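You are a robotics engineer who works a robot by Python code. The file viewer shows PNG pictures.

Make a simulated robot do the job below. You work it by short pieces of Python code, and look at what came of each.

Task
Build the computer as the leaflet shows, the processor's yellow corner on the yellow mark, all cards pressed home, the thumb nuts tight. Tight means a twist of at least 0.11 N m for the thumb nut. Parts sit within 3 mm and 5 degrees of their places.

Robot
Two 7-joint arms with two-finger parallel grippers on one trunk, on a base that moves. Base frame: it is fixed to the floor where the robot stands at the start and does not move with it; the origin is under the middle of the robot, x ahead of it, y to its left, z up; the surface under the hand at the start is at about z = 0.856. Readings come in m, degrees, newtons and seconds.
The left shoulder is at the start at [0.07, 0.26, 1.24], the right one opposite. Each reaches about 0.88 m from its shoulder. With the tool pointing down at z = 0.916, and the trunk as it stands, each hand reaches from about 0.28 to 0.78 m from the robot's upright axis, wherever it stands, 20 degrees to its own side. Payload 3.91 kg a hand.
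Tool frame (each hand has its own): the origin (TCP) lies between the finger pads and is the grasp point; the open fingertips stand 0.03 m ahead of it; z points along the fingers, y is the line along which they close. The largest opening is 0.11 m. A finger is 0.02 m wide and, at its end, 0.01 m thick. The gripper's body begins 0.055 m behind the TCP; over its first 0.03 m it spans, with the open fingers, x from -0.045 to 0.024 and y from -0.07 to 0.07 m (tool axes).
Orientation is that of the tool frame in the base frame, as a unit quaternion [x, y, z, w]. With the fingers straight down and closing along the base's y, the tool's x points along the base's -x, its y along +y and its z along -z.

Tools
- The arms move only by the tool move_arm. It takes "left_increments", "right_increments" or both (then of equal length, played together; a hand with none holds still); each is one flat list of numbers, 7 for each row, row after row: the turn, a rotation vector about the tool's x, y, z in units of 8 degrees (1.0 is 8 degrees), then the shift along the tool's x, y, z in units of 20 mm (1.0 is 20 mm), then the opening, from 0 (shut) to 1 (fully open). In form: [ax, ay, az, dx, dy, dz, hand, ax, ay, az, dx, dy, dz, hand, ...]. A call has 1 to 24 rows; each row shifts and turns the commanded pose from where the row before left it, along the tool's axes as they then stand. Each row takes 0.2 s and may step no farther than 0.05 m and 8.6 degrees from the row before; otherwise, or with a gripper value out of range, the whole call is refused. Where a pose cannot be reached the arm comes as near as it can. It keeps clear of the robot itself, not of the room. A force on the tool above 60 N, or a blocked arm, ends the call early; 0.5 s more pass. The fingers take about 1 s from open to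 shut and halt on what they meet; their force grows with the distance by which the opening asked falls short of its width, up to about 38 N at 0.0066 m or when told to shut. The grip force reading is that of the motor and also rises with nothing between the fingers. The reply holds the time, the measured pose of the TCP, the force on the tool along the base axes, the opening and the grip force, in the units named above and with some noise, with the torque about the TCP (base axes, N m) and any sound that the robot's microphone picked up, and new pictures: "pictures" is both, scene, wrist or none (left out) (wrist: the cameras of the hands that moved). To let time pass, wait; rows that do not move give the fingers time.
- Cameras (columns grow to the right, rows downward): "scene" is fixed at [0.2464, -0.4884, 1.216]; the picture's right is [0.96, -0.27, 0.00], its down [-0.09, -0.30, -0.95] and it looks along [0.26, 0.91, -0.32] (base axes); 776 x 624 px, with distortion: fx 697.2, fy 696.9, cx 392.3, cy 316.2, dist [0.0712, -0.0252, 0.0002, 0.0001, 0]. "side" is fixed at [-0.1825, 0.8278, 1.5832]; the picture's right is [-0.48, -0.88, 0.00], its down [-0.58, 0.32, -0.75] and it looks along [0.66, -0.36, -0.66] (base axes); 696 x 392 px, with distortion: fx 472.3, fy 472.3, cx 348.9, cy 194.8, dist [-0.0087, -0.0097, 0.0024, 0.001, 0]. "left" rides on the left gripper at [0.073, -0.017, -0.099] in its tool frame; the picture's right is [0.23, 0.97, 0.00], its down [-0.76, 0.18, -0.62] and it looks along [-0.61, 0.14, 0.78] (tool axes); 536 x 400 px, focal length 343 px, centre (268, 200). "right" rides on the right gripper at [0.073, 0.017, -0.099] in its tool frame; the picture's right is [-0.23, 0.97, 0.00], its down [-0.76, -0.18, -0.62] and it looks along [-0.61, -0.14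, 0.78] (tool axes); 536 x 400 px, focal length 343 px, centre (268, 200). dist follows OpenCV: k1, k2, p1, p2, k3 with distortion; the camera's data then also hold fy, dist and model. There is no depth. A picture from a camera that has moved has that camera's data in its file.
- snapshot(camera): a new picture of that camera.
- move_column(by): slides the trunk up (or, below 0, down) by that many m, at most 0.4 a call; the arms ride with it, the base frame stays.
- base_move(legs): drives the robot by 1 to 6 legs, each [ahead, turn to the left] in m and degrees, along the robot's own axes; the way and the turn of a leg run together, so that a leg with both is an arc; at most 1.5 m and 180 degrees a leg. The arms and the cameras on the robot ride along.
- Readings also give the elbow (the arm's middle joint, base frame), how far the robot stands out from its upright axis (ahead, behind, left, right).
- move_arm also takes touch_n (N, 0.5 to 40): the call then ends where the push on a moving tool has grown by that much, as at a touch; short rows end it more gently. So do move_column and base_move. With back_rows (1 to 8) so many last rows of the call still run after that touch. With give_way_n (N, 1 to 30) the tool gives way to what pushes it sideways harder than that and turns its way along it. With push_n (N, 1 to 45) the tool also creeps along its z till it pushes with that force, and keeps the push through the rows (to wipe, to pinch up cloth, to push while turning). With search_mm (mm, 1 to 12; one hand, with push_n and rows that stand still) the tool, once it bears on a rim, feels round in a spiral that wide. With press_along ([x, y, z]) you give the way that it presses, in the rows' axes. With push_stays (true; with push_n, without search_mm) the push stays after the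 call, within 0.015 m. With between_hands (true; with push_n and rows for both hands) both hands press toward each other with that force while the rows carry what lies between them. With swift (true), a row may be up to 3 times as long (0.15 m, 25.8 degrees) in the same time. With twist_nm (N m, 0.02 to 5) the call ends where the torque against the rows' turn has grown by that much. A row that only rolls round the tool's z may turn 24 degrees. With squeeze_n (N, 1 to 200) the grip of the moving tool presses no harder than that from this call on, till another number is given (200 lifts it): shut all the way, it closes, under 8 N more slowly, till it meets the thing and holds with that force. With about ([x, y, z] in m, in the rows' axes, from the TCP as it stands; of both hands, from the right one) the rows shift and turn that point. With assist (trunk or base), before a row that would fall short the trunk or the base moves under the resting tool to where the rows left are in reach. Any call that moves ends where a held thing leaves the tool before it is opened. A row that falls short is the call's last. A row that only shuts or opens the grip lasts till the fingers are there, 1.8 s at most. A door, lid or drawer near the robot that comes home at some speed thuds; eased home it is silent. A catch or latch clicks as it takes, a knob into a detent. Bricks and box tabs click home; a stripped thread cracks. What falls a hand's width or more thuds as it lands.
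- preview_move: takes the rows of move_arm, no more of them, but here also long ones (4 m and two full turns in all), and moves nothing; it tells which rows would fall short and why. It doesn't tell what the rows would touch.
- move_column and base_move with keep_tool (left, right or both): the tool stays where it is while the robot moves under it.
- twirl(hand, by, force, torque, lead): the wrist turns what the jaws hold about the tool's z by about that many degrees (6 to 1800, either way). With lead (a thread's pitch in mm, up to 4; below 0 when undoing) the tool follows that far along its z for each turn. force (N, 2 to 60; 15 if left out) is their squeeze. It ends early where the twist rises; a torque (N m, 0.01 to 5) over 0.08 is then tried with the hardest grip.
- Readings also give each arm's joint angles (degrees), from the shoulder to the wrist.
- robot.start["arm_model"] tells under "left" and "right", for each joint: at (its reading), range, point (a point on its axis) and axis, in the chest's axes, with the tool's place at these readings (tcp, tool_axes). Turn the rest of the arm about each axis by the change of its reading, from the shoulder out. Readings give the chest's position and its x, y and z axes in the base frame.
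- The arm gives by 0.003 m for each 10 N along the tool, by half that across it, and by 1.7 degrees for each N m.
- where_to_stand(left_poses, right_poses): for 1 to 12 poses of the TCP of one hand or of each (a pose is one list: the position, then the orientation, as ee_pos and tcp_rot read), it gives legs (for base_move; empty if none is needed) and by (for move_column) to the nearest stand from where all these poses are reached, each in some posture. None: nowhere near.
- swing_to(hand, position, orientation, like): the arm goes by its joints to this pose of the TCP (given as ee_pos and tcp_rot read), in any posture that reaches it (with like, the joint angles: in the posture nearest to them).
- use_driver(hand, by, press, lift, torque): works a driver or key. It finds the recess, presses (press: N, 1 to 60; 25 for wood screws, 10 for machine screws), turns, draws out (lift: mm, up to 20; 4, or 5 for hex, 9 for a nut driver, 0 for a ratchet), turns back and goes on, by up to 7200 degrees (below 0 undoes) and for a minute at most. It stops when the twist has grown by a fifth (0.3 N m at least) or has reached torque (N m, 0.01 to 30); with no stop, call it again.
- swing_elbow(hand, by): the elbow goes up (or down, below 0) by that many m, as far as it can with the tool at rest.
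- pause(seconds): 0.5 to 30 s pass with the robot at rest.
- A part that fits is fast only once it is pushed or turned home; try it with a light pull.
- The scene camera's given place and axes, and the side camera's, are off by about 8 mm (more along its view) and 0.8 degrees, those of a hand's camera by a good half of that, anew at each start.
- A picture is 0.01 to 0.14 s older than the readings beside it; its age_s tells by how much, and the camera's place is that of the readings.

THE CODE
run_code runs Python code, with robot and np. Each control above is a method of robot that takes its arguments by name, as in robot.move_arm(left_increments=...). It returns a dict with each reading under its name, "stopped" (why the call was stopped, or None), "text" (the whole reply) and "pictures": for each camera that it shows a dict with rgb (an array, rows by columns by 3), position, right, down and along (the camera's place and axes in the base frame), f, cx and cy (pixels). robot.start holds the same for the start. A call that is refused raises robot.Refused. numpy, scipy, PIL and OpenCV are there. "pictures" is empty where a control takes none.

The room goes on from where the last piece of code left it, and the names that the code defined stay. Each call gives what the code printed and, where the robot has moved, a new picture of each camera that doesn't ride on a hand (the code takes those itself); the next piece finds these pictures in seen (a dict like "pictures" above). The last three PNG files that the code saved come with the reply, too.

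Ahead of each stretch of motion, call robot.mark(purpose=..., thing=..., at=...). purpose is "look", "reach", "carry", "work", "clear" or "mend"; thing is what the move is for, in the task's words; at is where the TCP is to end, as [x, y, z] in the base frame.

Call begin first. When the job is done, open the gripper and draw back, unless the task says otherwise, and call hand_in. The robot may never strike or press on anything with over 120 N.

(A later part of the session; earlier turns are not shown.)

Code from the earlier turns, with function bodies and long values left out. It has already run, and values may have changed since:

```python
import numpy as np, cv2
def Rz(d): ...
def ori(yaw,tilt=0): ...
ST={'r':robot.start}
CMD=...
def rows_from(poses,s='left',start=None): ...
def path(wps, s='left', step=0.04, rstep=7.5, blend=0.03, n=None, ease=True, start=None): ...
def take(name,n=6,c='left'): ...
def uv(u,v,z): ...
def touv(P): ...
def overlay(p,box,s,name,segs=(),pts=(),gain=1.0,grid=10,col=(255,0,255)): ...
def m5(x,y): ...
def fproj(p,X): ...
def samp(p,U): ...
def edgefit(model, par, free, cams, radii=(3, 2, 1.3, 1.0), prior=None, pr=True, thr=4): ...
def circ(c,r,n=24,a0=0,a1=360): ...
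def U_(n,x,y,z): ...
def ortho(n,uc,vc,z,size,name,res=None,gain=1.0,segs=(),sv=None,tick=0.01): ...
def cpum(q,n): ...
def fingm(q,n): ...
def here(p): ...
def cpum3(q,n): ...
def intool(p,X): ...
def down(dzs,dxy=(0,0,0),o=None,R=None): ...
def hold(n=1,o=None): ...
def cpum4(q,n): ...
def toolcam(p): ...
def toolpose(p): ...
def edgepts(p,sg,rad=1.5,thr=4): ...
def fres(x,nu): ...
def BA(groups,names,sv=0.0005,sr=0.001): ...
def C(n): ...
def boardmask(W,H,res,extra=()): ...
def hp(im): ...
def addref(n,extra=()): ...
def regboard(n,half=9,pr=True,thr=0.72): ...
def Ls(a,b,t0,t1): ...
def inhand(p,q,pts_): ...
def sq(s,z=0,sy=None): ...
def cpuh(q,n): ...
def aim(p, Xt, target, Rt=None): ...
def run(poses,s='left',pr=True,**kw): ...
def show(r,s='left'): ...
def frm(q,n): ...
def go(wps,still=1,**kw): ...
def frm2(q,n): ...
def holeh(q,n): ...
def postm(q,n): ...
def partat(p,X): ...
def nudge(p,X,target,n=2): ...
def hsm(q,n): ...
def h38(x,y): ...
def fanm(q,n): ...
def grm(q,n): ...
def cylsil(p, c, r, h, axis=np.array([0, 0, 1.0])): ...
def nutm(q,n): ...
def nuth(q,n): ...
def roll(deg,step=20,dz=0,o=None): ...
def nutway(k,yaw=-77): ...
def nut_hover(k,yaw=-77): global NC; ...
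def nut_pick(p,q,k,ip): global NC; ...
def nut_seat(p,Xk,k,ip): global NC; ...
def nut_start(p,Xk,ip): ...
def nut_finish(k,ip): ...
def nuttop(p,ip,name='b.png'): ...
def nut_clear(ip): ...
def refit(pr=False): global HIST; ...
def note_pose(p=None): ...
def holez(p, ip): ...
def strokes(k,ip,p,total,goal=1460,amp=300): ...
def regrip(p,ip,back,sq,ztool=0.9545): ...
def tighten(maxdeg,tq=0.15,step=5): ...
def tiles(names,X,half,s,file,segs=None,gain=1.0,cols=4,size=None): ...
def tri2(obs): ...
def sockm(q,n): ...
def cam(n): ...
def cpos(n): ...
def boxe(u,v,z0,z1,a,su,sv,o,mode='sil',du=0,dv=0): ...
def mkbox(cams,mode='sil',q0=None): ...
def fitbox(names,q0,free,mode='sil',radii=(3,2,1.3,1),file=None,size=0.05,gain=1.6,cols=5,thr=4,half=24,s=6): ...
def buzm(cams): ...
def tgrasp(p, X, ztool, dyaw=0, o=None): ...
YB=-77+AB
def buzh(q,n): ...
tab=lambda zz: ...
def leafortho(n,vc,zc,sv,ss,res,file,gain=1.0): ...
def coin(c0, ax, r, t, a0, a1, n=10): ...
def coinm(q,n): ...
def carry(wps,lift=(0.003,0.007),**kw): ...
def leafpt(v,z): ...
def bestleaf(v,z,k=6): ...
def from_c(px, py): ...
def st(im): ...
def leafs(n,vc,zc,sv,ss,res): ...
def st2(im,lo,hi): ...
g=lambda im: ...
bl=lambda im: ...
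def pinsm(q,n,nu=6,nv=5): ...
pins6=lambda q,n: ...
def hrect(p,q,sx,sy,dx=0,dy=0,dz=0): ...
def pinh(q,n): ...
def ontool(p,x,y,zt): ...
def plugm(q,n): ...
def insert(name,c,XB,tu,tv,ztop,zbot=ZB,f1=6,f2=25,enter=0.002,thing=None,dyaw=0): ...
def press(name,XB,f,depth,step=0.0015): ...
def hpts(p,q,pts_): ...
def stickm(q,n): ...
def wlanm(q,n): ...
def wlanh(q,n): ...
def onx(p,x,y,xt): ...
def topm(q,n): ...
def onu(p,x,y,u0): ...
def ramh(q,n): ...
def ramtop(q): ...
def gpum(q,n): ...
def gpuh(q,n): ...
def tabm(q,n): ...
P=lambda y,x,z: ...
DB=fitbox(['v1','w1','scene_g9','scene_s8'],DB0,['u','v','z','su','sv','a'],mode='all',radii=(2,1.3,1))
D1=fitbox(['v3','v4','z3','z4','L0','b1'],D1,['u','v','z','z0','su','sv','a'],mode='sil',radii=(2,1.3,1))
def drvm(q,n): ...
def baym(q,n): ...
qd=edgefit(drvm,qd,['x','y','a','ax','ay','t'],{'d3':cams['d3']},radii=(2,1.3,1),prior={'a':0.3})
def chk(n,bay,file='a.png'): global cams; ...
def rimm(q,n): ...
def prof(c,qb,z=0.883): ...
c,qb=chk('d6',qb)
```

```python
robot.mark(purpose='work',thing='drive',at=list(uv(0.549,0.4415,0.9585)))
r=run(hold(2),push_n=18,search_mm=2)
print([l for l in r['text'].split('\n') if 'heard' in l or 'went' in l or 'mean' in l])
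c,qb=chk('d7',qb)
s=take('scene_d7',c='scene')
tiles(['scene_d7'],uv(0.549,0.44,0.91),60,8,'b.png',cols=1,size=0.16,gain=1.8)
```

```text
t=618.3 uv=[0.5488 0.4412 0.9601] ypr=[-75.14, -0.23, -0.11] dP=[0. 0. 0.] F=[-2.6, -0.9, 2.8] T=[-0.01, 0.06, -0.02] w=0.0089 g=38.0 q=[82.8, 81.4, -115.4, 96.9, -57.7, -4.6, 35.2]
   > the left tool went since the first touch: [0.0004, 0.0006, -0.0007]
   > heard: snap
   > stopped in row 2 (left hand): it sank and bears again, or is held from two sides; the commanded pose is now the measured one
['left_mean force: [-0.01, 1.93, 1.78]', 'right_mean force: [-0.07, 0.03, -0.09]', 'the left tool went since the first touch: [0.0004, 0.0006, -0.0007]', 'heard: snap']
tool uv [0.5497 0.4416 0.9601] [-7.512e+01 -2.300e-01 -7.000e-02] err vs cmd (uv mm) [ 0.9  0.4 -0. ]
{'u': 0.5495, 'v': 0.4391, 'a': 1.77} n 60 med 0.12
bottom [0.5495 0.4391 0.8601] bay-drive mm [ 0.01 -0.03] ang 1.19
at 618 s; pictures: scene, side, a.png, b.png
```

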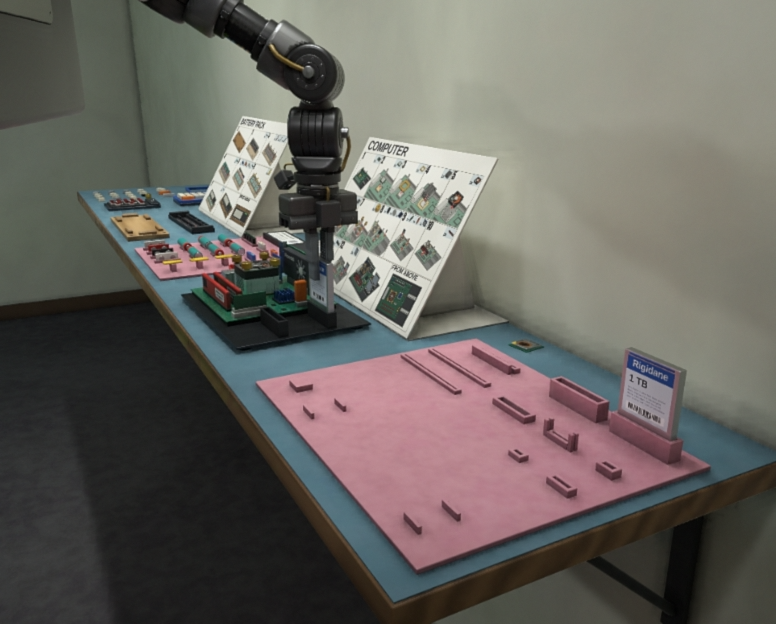

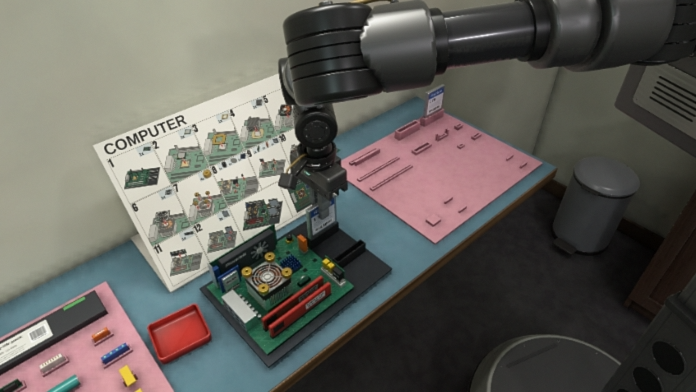

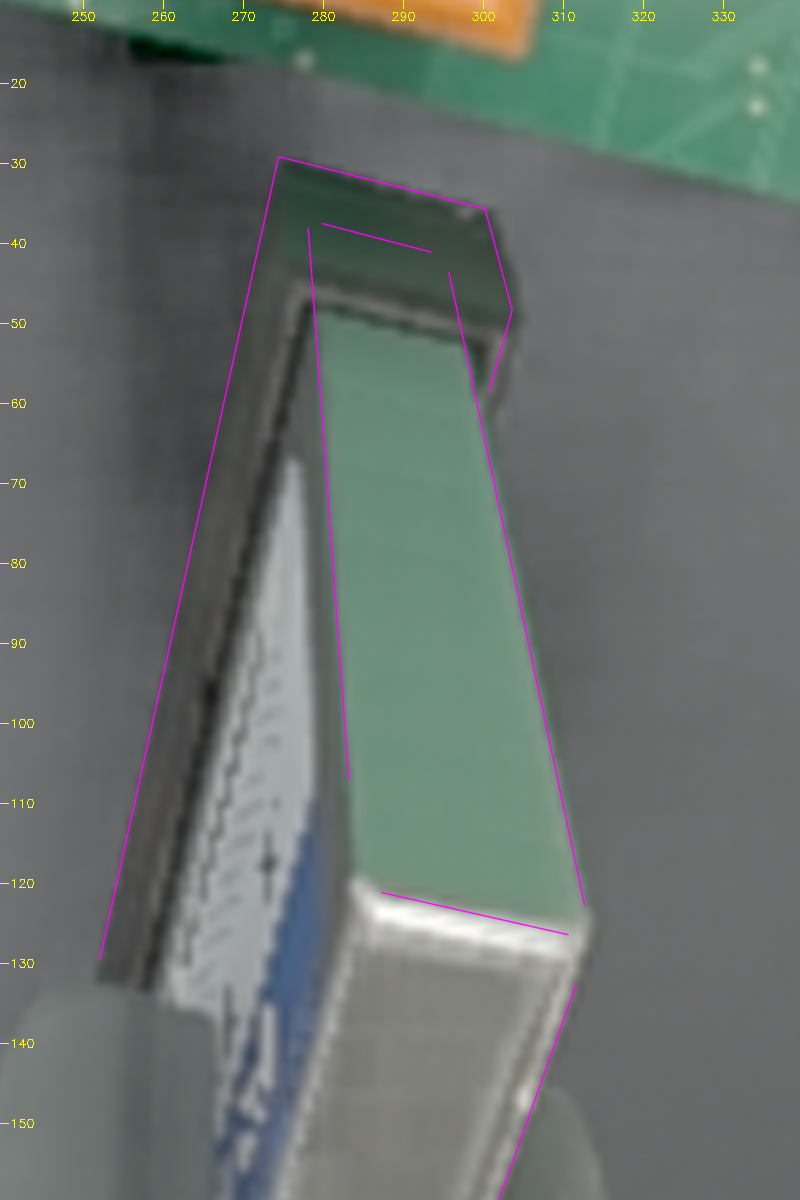

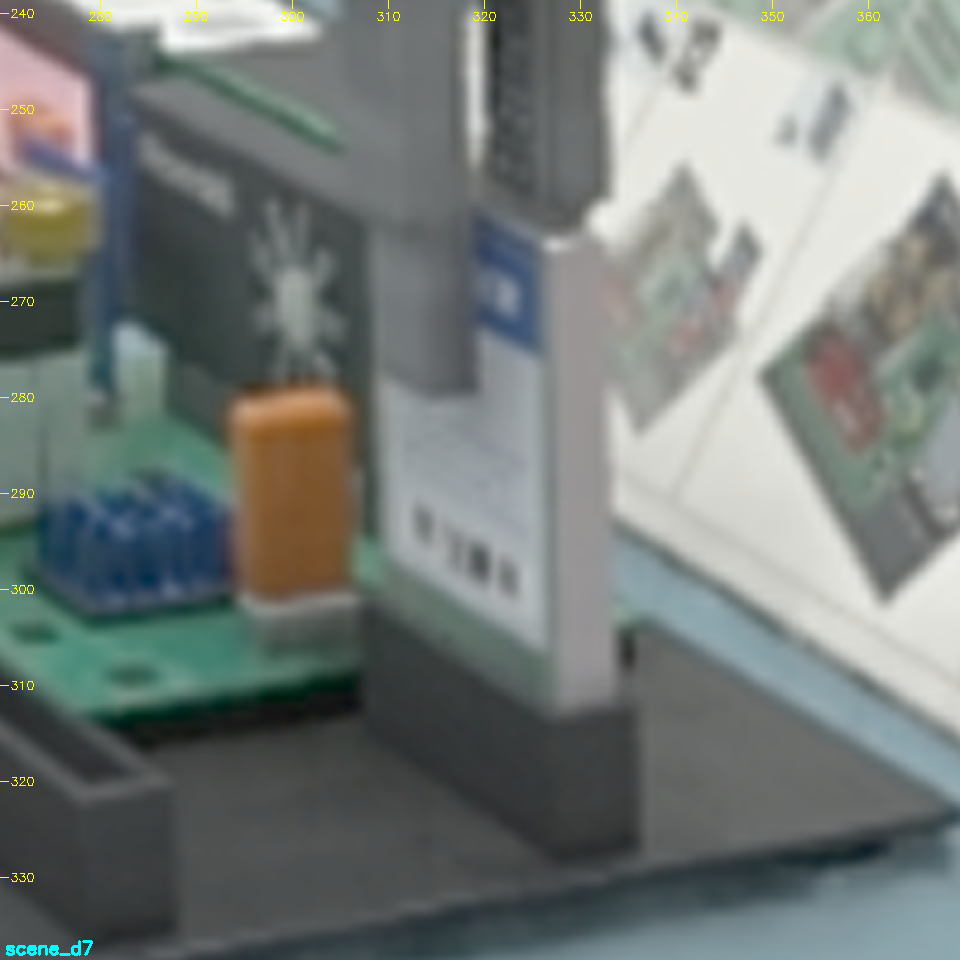

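```python
robot.mark(purpose='clear',thing='drive',at=list(CMD['left'][0]+[0,0,0.06]))
r=run(hold(1,0.22))
HIST=[]; p=take('d8'); note_pose(p)
P0,R0=CMD['left']
robot.mark(purpose='reach',thing='drive',at=list(uv(0.698,-0.078,0.954)))
ps=down([-0.008,-0.018])
wp=[(P0+[0,0,0.075],R0,0.22),(uv(0.595,0.25,1.035),ori(-77),0.22),(uv(0.698,-0.079,1.035),None,0.22),(uv(0.698,-0.079,0.996),None,0.22)]
ps+=path(wp,step=0.045,blend=0.06,start=ps[-1][:2]); ps+=[ps[-1]]*2
t=robot.preview_move(left_increments=rows_from(ps,'left'))['text']; print(len(ps),t)
if 'every row is in reach' in t:
    r=run(ps)
    p=take('e1'); here(p); note_pose(p); c=C('e1')
    qa=fitbox(['e1'],dict(DB,su=0.009,sv=0.0685,u=0.698,a=0),['u','v','su','sv','a'],mode='top',radii=(4,2,1.3,1))
    overlay(c,[220,0,340,220],5,'a.png',segs=mkbox({'e1':c},'all',qa)(qa,'e1'),gain=1.3,grid=20)
    print(intool(c,uv(qa['u'],qa['v'],qa['z'])))
```

```text
t=618.8 uv=[0.5518 0.4415 0.9581] ypr=[-75.14, -0.39, -0.13] dP=[ 3.   0.3 -2. ] F=[-0.7, 0.2, 0.5] T=[0.0, 0.01, 0.0] w=0.0241 g=0.1 q=[82.6, 81.2, -115.5, 96.6, -57.5, -4.4, 35.1]
refit [ 2.9  0.5 -1.7] [-0.09 -0.03  0.07]
20 every row is in reach
t=623.2 uv=[ 0.6963 -0.0784  0.9967] ypr=[-77.09, 0.18, -0.14] dP=[-1.7  0.6  0.7] F=[-0.5, 0.3, 0.1] T=[0.0, 0.01, 0.02] w=0.0241 g=0.0 q=[87.5, 2.5, -119.2, 44.8, -66.9, 18.5, 65.8]
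tool uv [ 0.697  -0.0784  0.9968] [-7.703e+01  2.100e-01 -3.000e-02] err vs cmd (uv mm) [-1.   0.6  0.8]
refit [-0.8  0.2  0.4] [ 0.01 -0.01 -0.05]
{'u': 0.6983, 'v': -0.0792, 'su': 0.008, 'sv': 0.0691, 'a': -0.3} n 144 med 0.11
[-0.91  1.37 42.86]
at 623 s; pictures: scene, side, a.png
```

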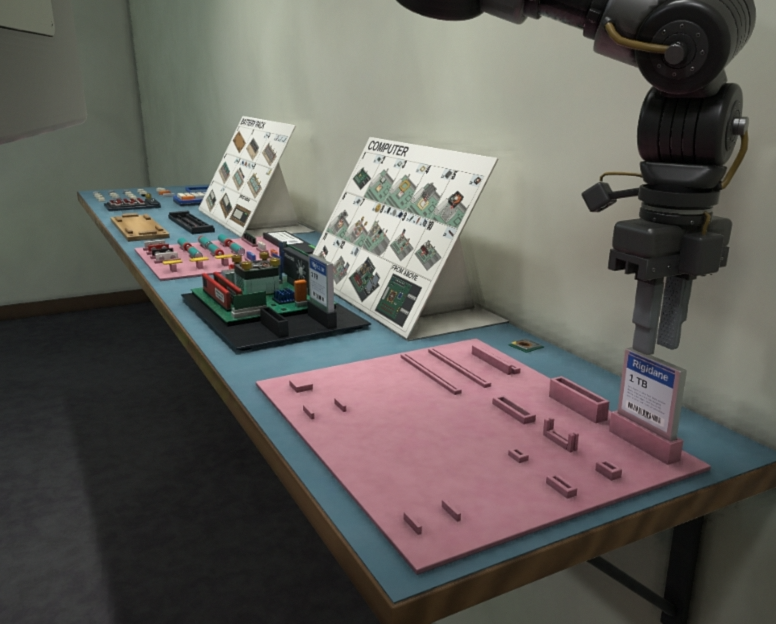

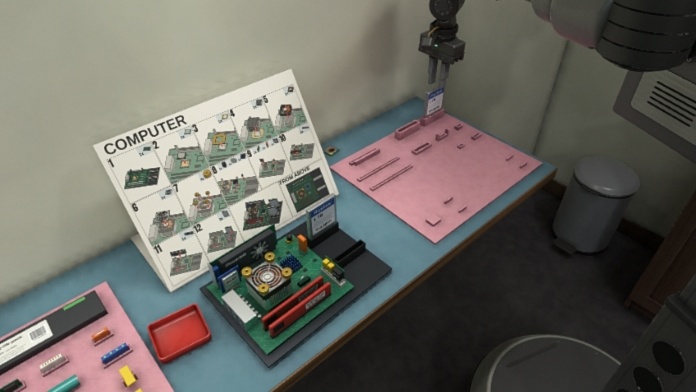

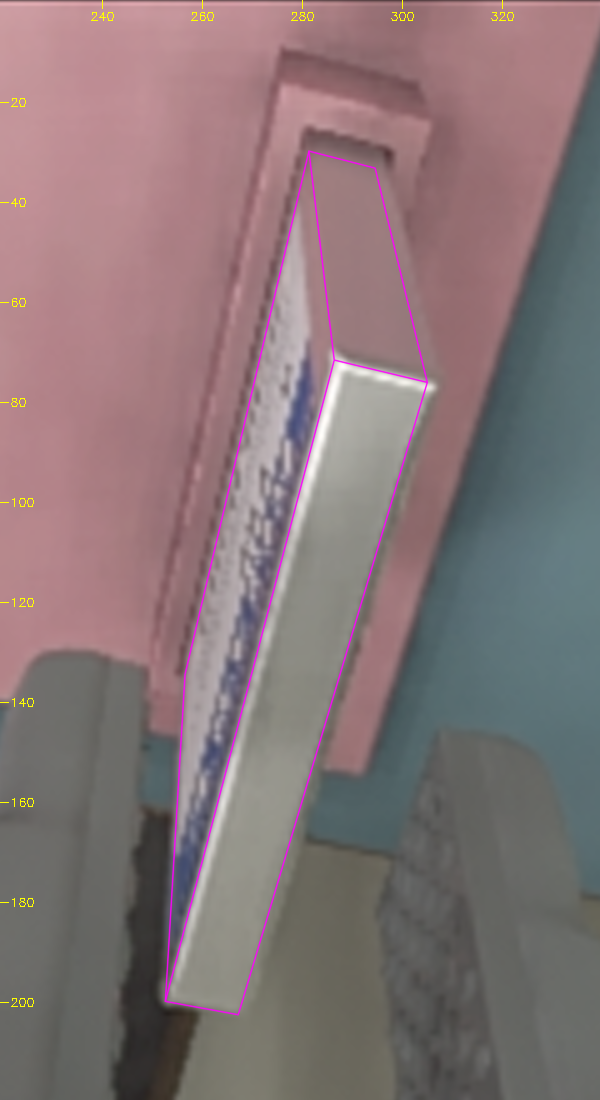

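```python
ps=tgrasp(c,uv(qa['u']+0.0002,qa['v'],qa['z']),0.0)
Rl=CMD['left'][1]@(c['tool'][1].T@ori(-77-0.1))
ps=[(a,Rl,o) for a,b,o in ps]
r=run(ps+[ps[-1]])
r=run(hold(1,0.0))
p=take('e2'); here(p); c=C('e2')
cams={'e2':c}
overlay(c,[180,0,400,290],4,'a.png',segs=drvm(qd,'e2'),gain=1.3,grid=20)
```

```text
move uv mm [  1.6  -0.8 -42.9]
t=624.1 uv=[ 0.6964 -0.0787  0.9531] ypr=[-76.93, -0.11, 0.23] dP=[-2.3  0.9 -0.4] F=[0.1, 0.2, -0.7] T=[-0.01, 0.01, -0.02] w=0.0241 g=0.0 q=[82.6, 0.1, -121.4, 38.2, -63.4, 18.9, 63.8]
t=624.9 uv=[ 0.6968 -0.0791  0.9529] ypr=[-76.93, -0.04, 0.32] dP=[-2.   0.5 -0.6] F=[1.1, 0.2, 0.8] T=[0.03, -0.05, 0.0] w=0.009 g=37.9 q=[82.6, 0.0, -121.4, 38.2, -63.4, 18.8, 63.8]
tool uv [ 0.6968 -0.0791  0.9536] [-76.96  -0.08   0.28] err vs cmd (uv mm) [-2.   0.5  0.1]
at 625 s; pictures: scene, side, a.png
```

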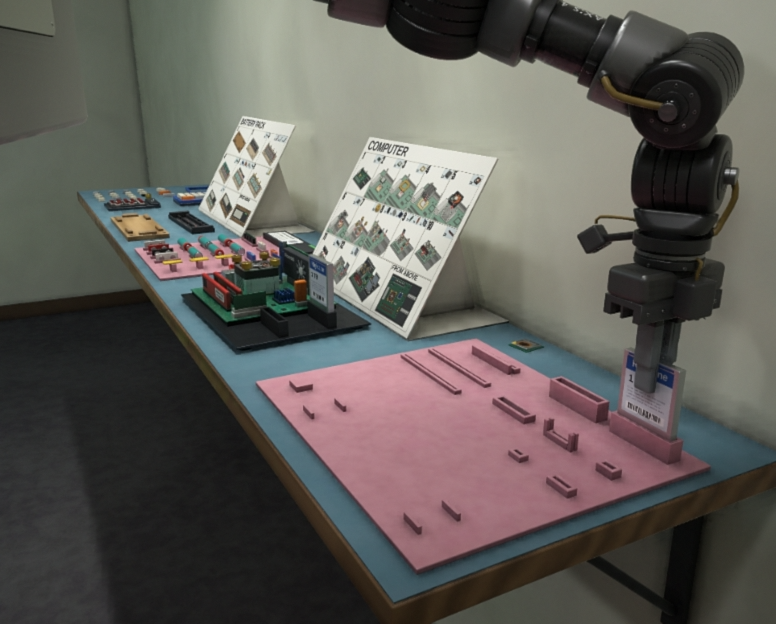

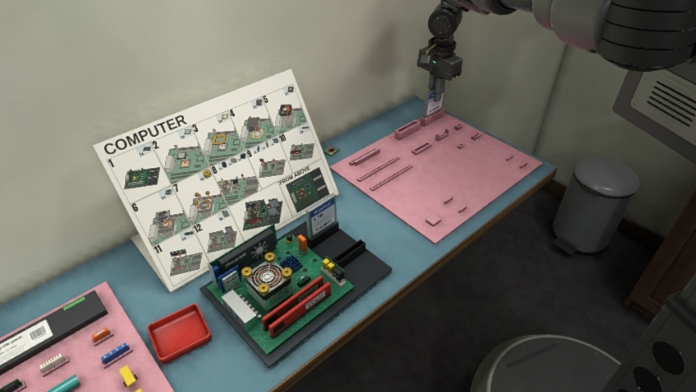

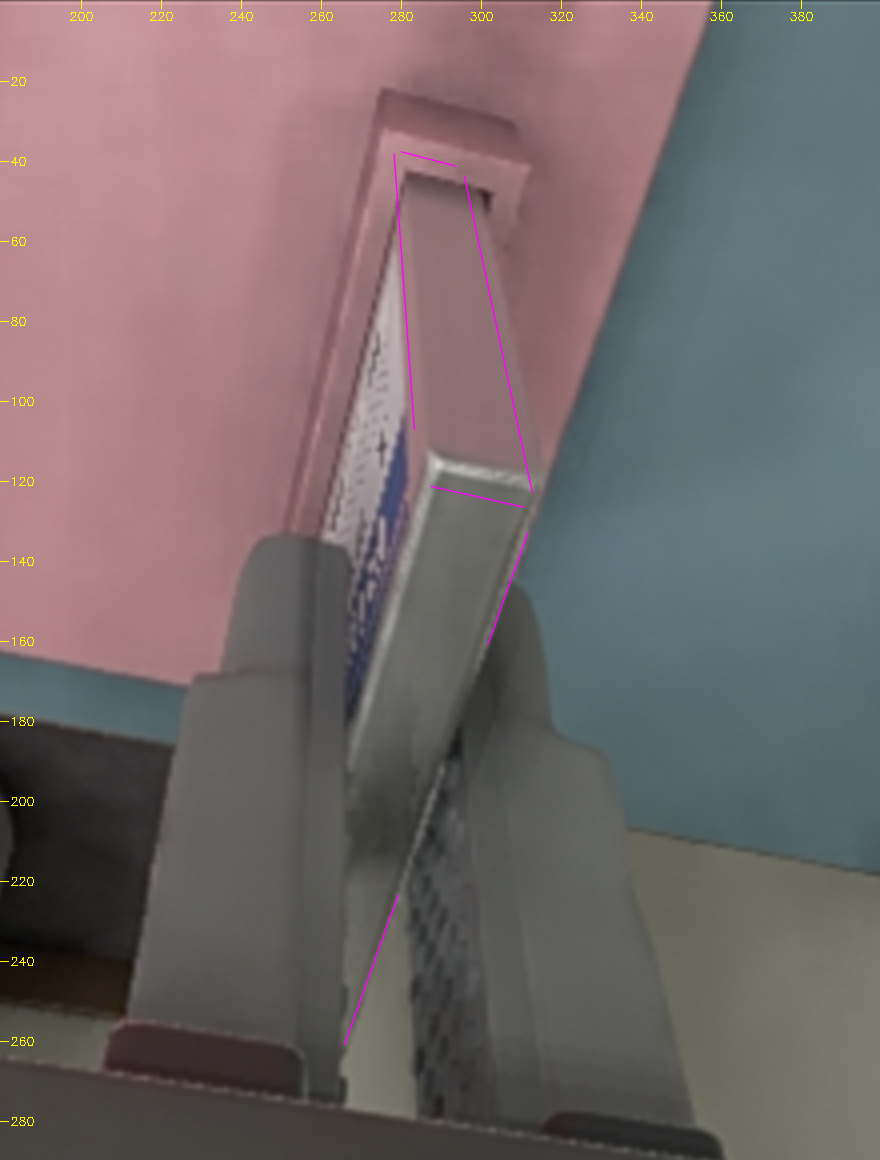

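```python
P0,R0=CMD['left']
robot.mark(purpose='carry',thing='drive',at=list(uv(0.4692,0.437,0.959)))
r=carry([(P0+[0,0,0.072],None,None),(uv(0.51,0.27,1.028),ori(YB),None),(uv(0.4695,0.435,1.028),None,None),(uv(0.4695,0.435,0.992),None,None)])
p=take('e3'); here(p); note_pose(p); c=C('e3'); cams={'e3':c}
qd1=dict(qd)
qd=edgefit(drvm,dict(qd,x=-0.0004,_h='e3'),['x','y','a','ax','ay'],cams,radii=(3,2,1.3,1),prior={'a':0.3})
qb=edgefit(baym,D1,['u','v','a'],cams,radii=(3,2,1.3,1))
E=[touv(x) for x in hpts(c,qd,[(0.035,0,qd['L']),(0,0,qd['L']),(-0.035,0,qd['L'])])]; print(np.round(E,4))
overlay(c,[240,10,340,160],8,'a.png',segs=drvm(qd,'e3')+baym(qb,'e3'),gain=1.8,grid=10)
s=take('scene_e3',c='scene')
tiles(['scene_e3'],uv(0.469,0.44,0.92),60,8,'b.png',cols=1,size=0.16,gain=1.8)
```

```text
t=629.2 uv=[0.4654 0.4367 0.9931] ypr=[-75.46, -0.11, 0.23] dP=[-4.1  1.7  1.1] F=[-0.8, -0.1, -0.2] T=[0.02, 0.01, 0.0] w=0.0089 g=37.9 q=[87.4, 94.5, -112.7, 117.2, -67.0, -11.1, 40.9]
tool uv [0.4659 0.4368 0.9932] [-75.52  -0.11   0.17] err vs cmd (uv mm) [-3.6  1.8  1.2]
refit [-1.2  0.6  0.4] [ 0.02 -0.03  0.02]
{'x': -0.0003, 'y': -0.0, 'a': 0.56, 'ax': -0.05, 'ay': 0.37} n 119 med 0.12
{'u': 0.4697, 'v': 0.4365, 'a': 2.06} n 61 med 0.14
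[[0.4658 0.472  0.8934]
 [0.4663 0.437  0.8932]
 [0.4669 0.402  0.8931]]
at 629 s; pictures: scene, side, a.png, b.png
```

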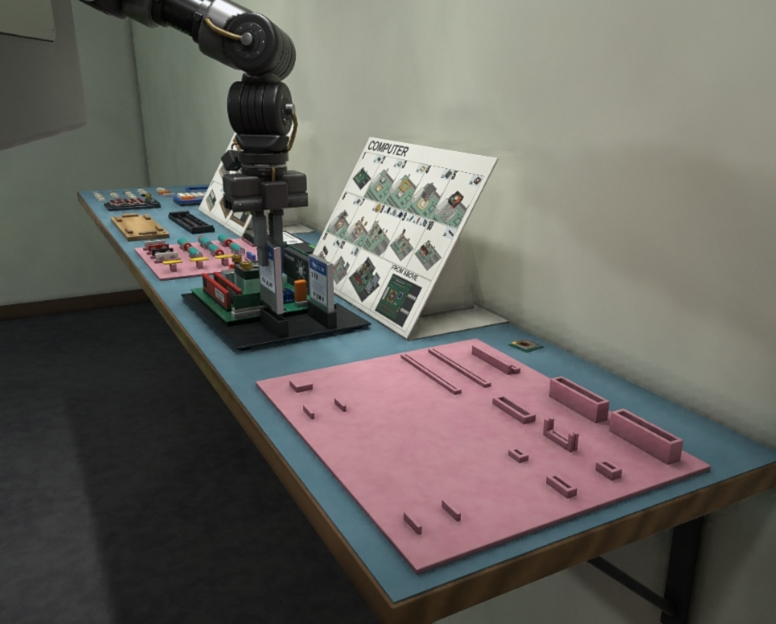

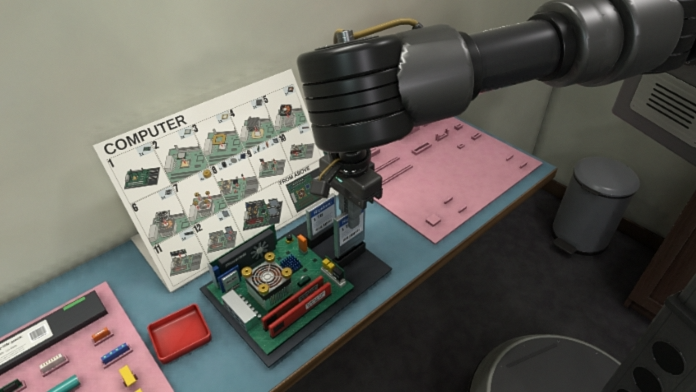

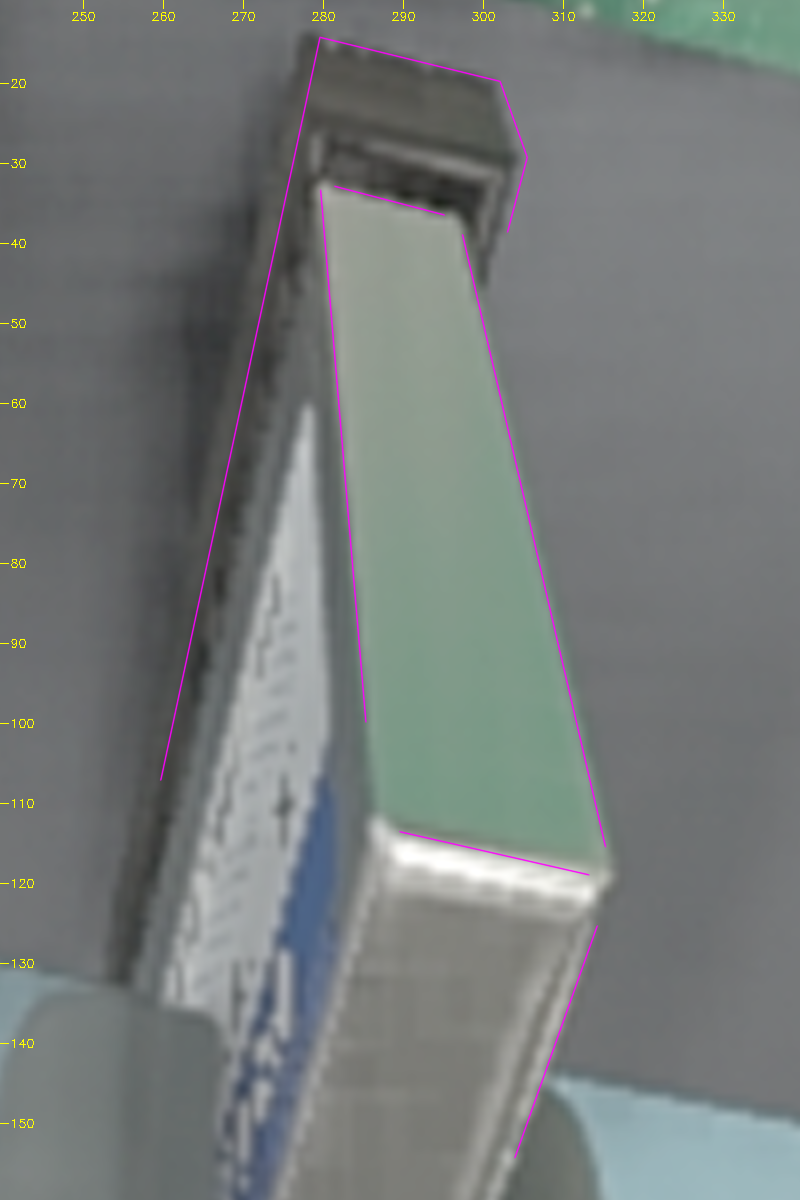

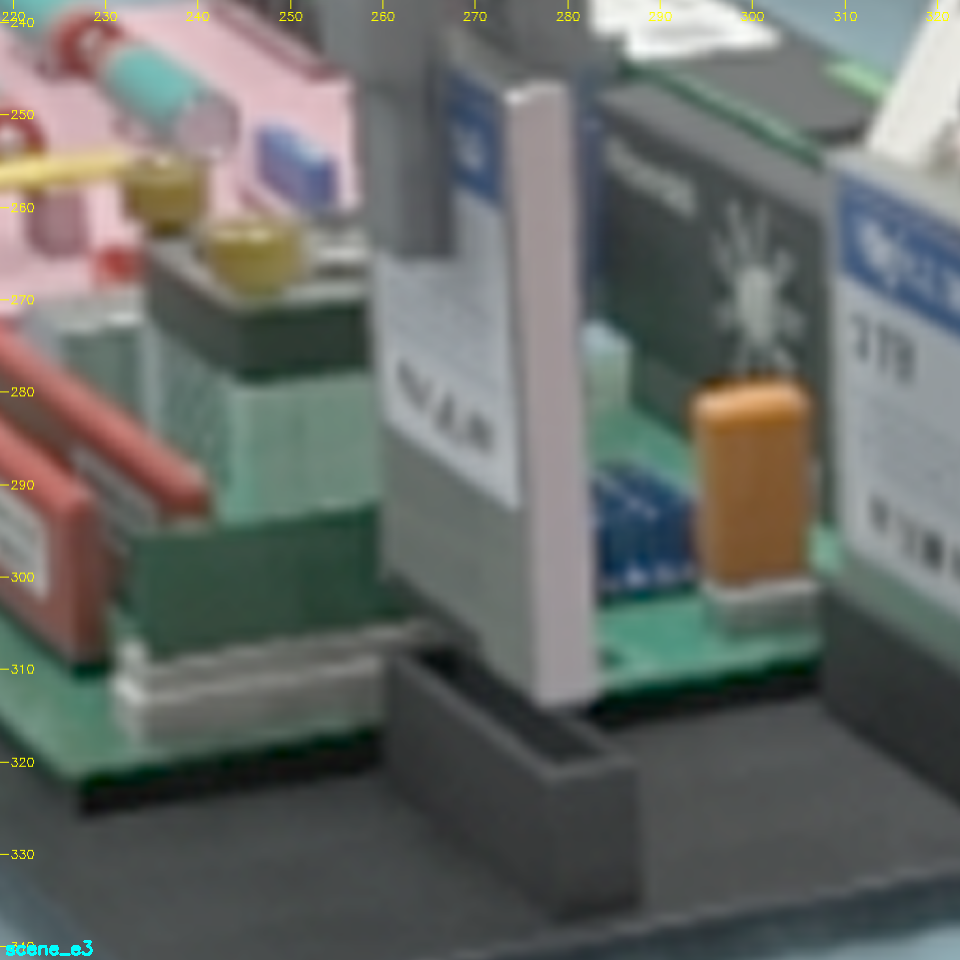

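```python
qb=edgefit(baym,dict(qb,u=0.4686,a=1.8),['u','v'],cams,radii=(1.3,1))
XB=np.array((hpts(c,qd,[(0,0,qd['L'])])[0]-c['tool'][0])@c['tool'][1]); print(XB)
d=np.array([qb['u'],qb['v']])-partat(c,XB)[:2]; print(d*1e3)
d=d*0.85
r=run(down([0.002,0.004,0.0015,0],dxy=uv(d[0],d[1],0),R=Rz(0.3)@CMD['left'][1]))
c,qb=chk('e4',qb); prof(c,qb)
```

```text
{'u': 0.4681, 'v': 0.4365} n 51 med 0.3
[3.83432074e-04 9.01246802e-05 9.99978393e-02]
[ 1.83129855 -0.44820955]
t=630.2 uv=[0.4718 0.4348 0.9847] ypr=[-75.14, -0.18, 0.14] dP=[ 2.  -0.4 -0.2] F=[0.7, 0.2, -0.3] T=[0.01, 0.0, -0.03] w=0.0089 g=38.3 q=[86.4, 93.3, -113.5, 116.2, -65.1, -11.4, 41.3]
tool uv [0.4709 0.4351 0.9859] [-75.11  -0.15   0.16] err vs cmd (uv mm) [ 1.1 -0.1  1. ]
{'u': 0.4691, 'v': 0.4366, 'a': 1.46} n 57 med 0.12
bottom [0.4713 0.4352 0.8859] bay-drive mm [-2.15  1.36] ang 1.33
end  b from 33 step .25 [43 31 25 25 26 28 29 30 31 27 23 24 33 46 51 45 36 30 28 31 36 40 41 40 39 37 36 34]
side a from -8 0.03 [39 40 39 35 32 32 36 44 49 47 38 25 17 12 11 11 12 11 11 11]
side a from -8 0.02 [36 38 37 35 32 30 30 29 28 24 19 13  9  7  5  5  5  4  4  4]
side a from -8 0.01 [34 34 34 32 29 27 27 26 25 22 16 10  5  2  1  1  1  1  0  0]
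side a from -8 0.0 [34 33 32 30 27 25 25 26 27 26 21 13  7  3  1  1  1  1  0  0]
side a from -8 -0.01 [32 31 30 28 26 25 26 28 31 30 26 18 10  5  2  0  0  1  0  0]
side a from -8 -0.018 [40 39 38 36 33 30 29 29 29 27 23 16  9  5  3  2  2  2  2  1]
right a from 3 [14 12 12 12 13 14 14 14 14 15 15 16 20 27 39 51 56 51 41 38 44 55 62 64]
at 630 s; pictures: scene, side, a.png
```

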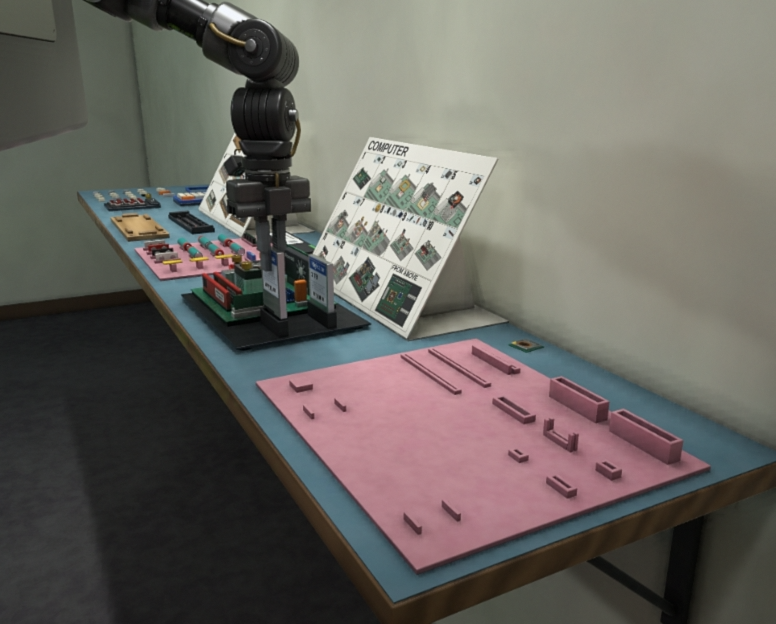

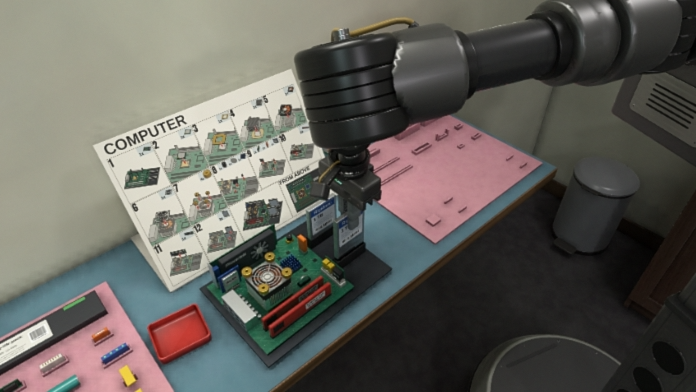

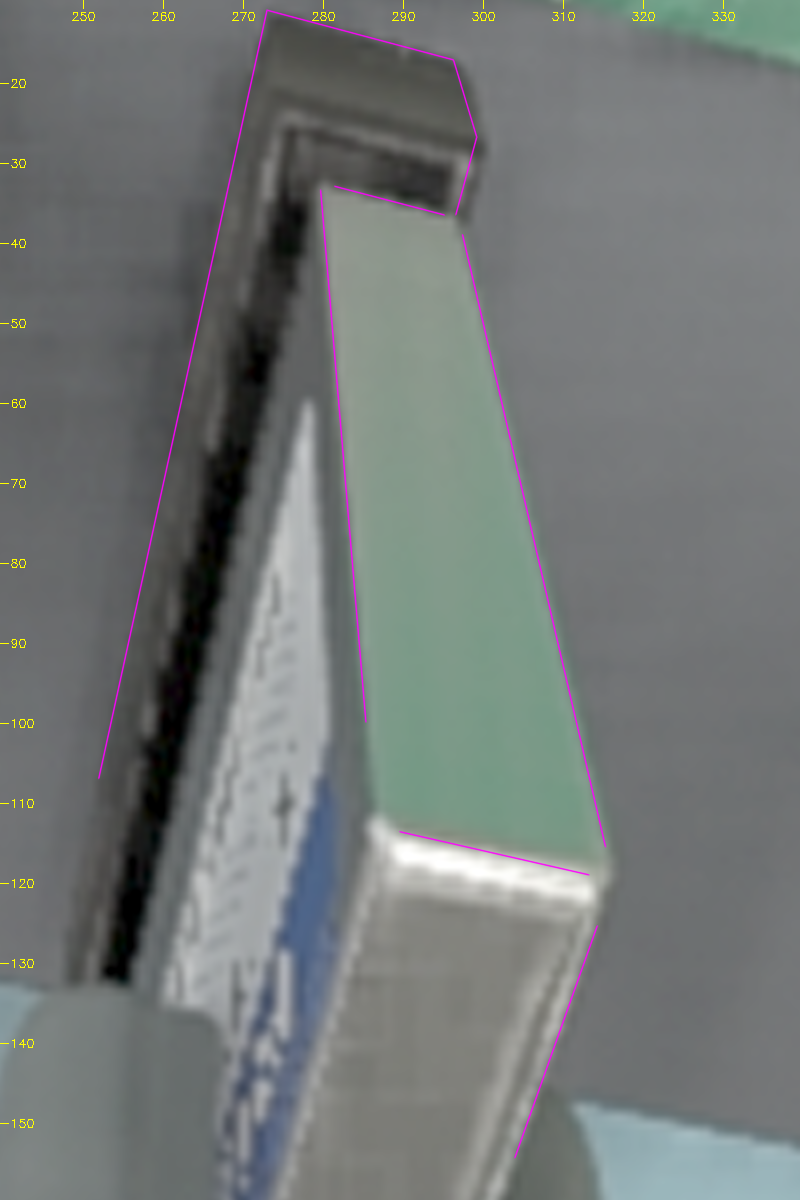

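```python
r=run(down([0.0003,0.0007,0.001,0.0015,0.002,0.003,0.004,0.004,0.004,0.003,0.002,0.0015,0.0015,0.0015],dxy=uv(-0.0020,0.0013,0),R=Rz(0.1)@CMD['left'][1]),touch_n=7)
c,qb=chk('e5',qb); prof(c,qb)
```

```text
t=633.5 uv=[0.4699 0.4366 0.9595] ypr=[-74.72, -0.14, -0.18] dP=[2.  0.1 0. ] F=[1.9, -0.8, -2.2] T=[-0.02, -0.07, -0.04] w=0.0089 g=38.1 q=[82.7, 91.3, -116.2, 113.6, -58.7, -12.5, 40.0]
   > heard: snap
   > stopped in row 14 (left hand): the force on the tool changed by as much as was asked; the commanded pose now lies on the row's line, as far along as the tool got
tool uv [0.4697 0.4365 0.9598] [-7.468e+01 -6.000e-02 -1.000e-01] err vs cmd (uv mm) [1.9 0.  0.3]
{'u': 0.4693, 'v': 0.4367, 'a': 1.31} n 65 med 0.21
bottom [0.4696 0.4368 0.8598] bay-drive mm [-0.33 -0.04] ang 1.77
end  b from 33 step .25 [86 84 82 81 80 78 77 78 76 63 41 27 31 43 47 39 30 26 26 30 35 39 40 38 36 35 33 33]
side a from -8 0.03 [37 37 35 31 28 28 31 36 37 31 19 12 15 26 38 47 55 60 61 61]
side a from -8 0.02 [ 36  37  35  31  27  25  24  23  19  13   7   7  14  28  45  65  88 110 122 124]
side a from -8 0.01 [ 30  31  31  28  25  23  23  22  20  16  10   7  11  20  34  50  70  94 109 110]
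side a from -8 0.0 [ 31  32  32  30  27  24  22  22  22  19  14  10  12  20  33  47  62  82 101 105]
side a from -8 -0.01 [28 29 30 29 26 24 23 23 22 18 14 10 10 15 25 37 50 66 85 99]
side a from -8 -0.018 [62 62 62 62 61 60 59 59 58 56 53 51 49 48 48 49 50 53 56 60]
right a from 3 [81 82 82 82 82 84 86 86 84 78 64 43 29 32 47 61 59 45 36 41 52 59 59 57]
at 633 s; pictures: scene, side, a.png
```

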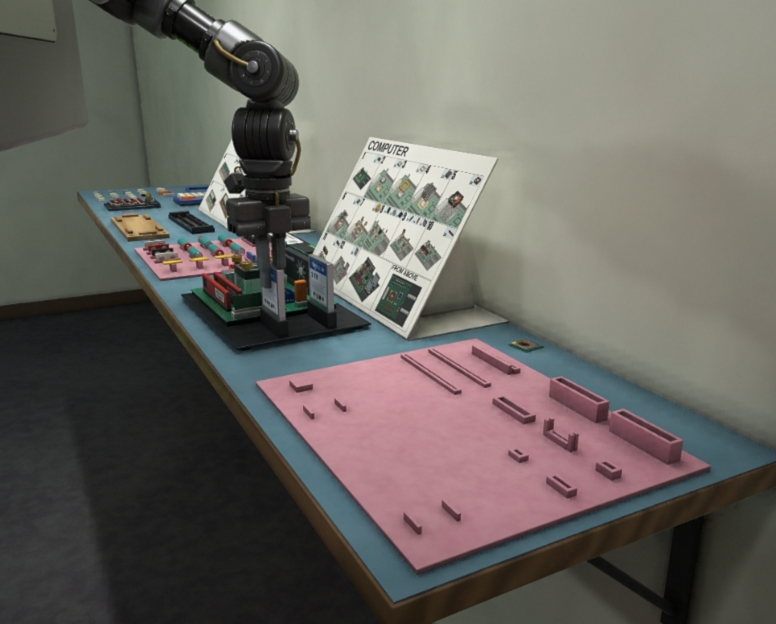

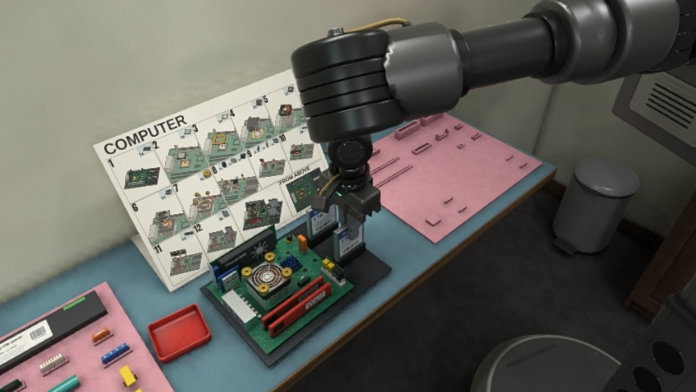

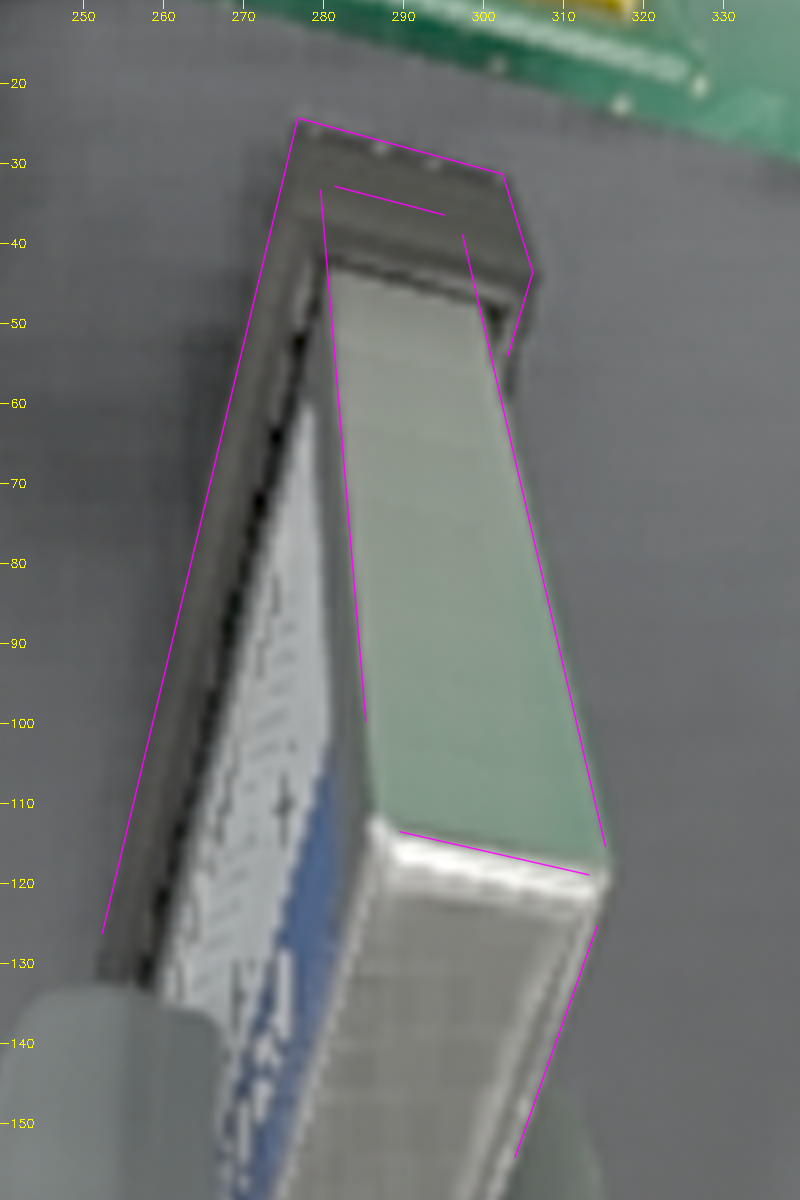

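```python
robot.mark(purpose='clear',thing='drive',at=list(uv(0.42,0.36,1.12)))
r=run(hold(1,0.25))
HIST=[]; p=take('e6'); note_pose(p)
P0,R0=CMD['left']
ps=down([-0.008,-0.018])
wp=[(P0+[0,0,0.08],R0,0.3),(uv(0.42,0.36,1.12),ori(-77),1.0)]
ps+=path(wp,step=0.04,blend=0.06,start=ps[-1][:2]); ps+=[ps[-1]]*2
t=robot.preview_move(left_increments=rows_from(ps,'left'))['text']; print(len(ps),t,[round(x[2],2) for x in ps])
if 'every row is in reach' in t:
    r=run(ps)
    s=take('scene_end',c='scene',n=12); q=take('side_end',c='side',n=12)
    overlay(C('scene_end'),[170,225,380,360],8,'a.png',gain=1.4,grid=20)
    overlay(C('side_end'),[190,185,400,375],7,'b.png',gain=1.3,grid=20)
```

```text
t=634.2 uv=[0.4687 0.4371 0.9591] ypr=[-74.72, -0.14, -0.18] dP=[ 0.9  0.6 -0.4] F=[-0.5, -0.1, -0.8] T=[0.01, -0.01, -0.01] w=0.0278 g=0.0 q=[82.7, 91.4, -116.3, 113.6, -58.6, -12.5, 39.9]
refit [ 0.6  0.7 -0.5] [-0.13  0.17  0.17]
10 every row is in reach [0.25, 0.25, np.float64(0.27), np.float64(0.31), np.float64(0.52), np.float64(0.73), np.float64(0.94), 1.0, 1.0, 1.0]
t=636.6 uv=[0.4244 0.3672 1.1129] ypr=[-77.09, -0.09, 0.07] dP=[ 4.4  7.2 -7.1] F=[0.0, -0.3, -0.8] T=[-0.03, 0.01, 0.03] w=0.1096 g=0.1 q=[34.5, 96.1, -37.1, 143.7, -84.6, 1.0, 69.1]
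   > left hand out of reach, approached as far as the arm can: row 8 (row 8: joint 4, 5 at its end (1 is at the shoulder); short by 0.012 m and 0.0 degrees)
at 637 s; pictures: scene, side, a.png, b.png
```

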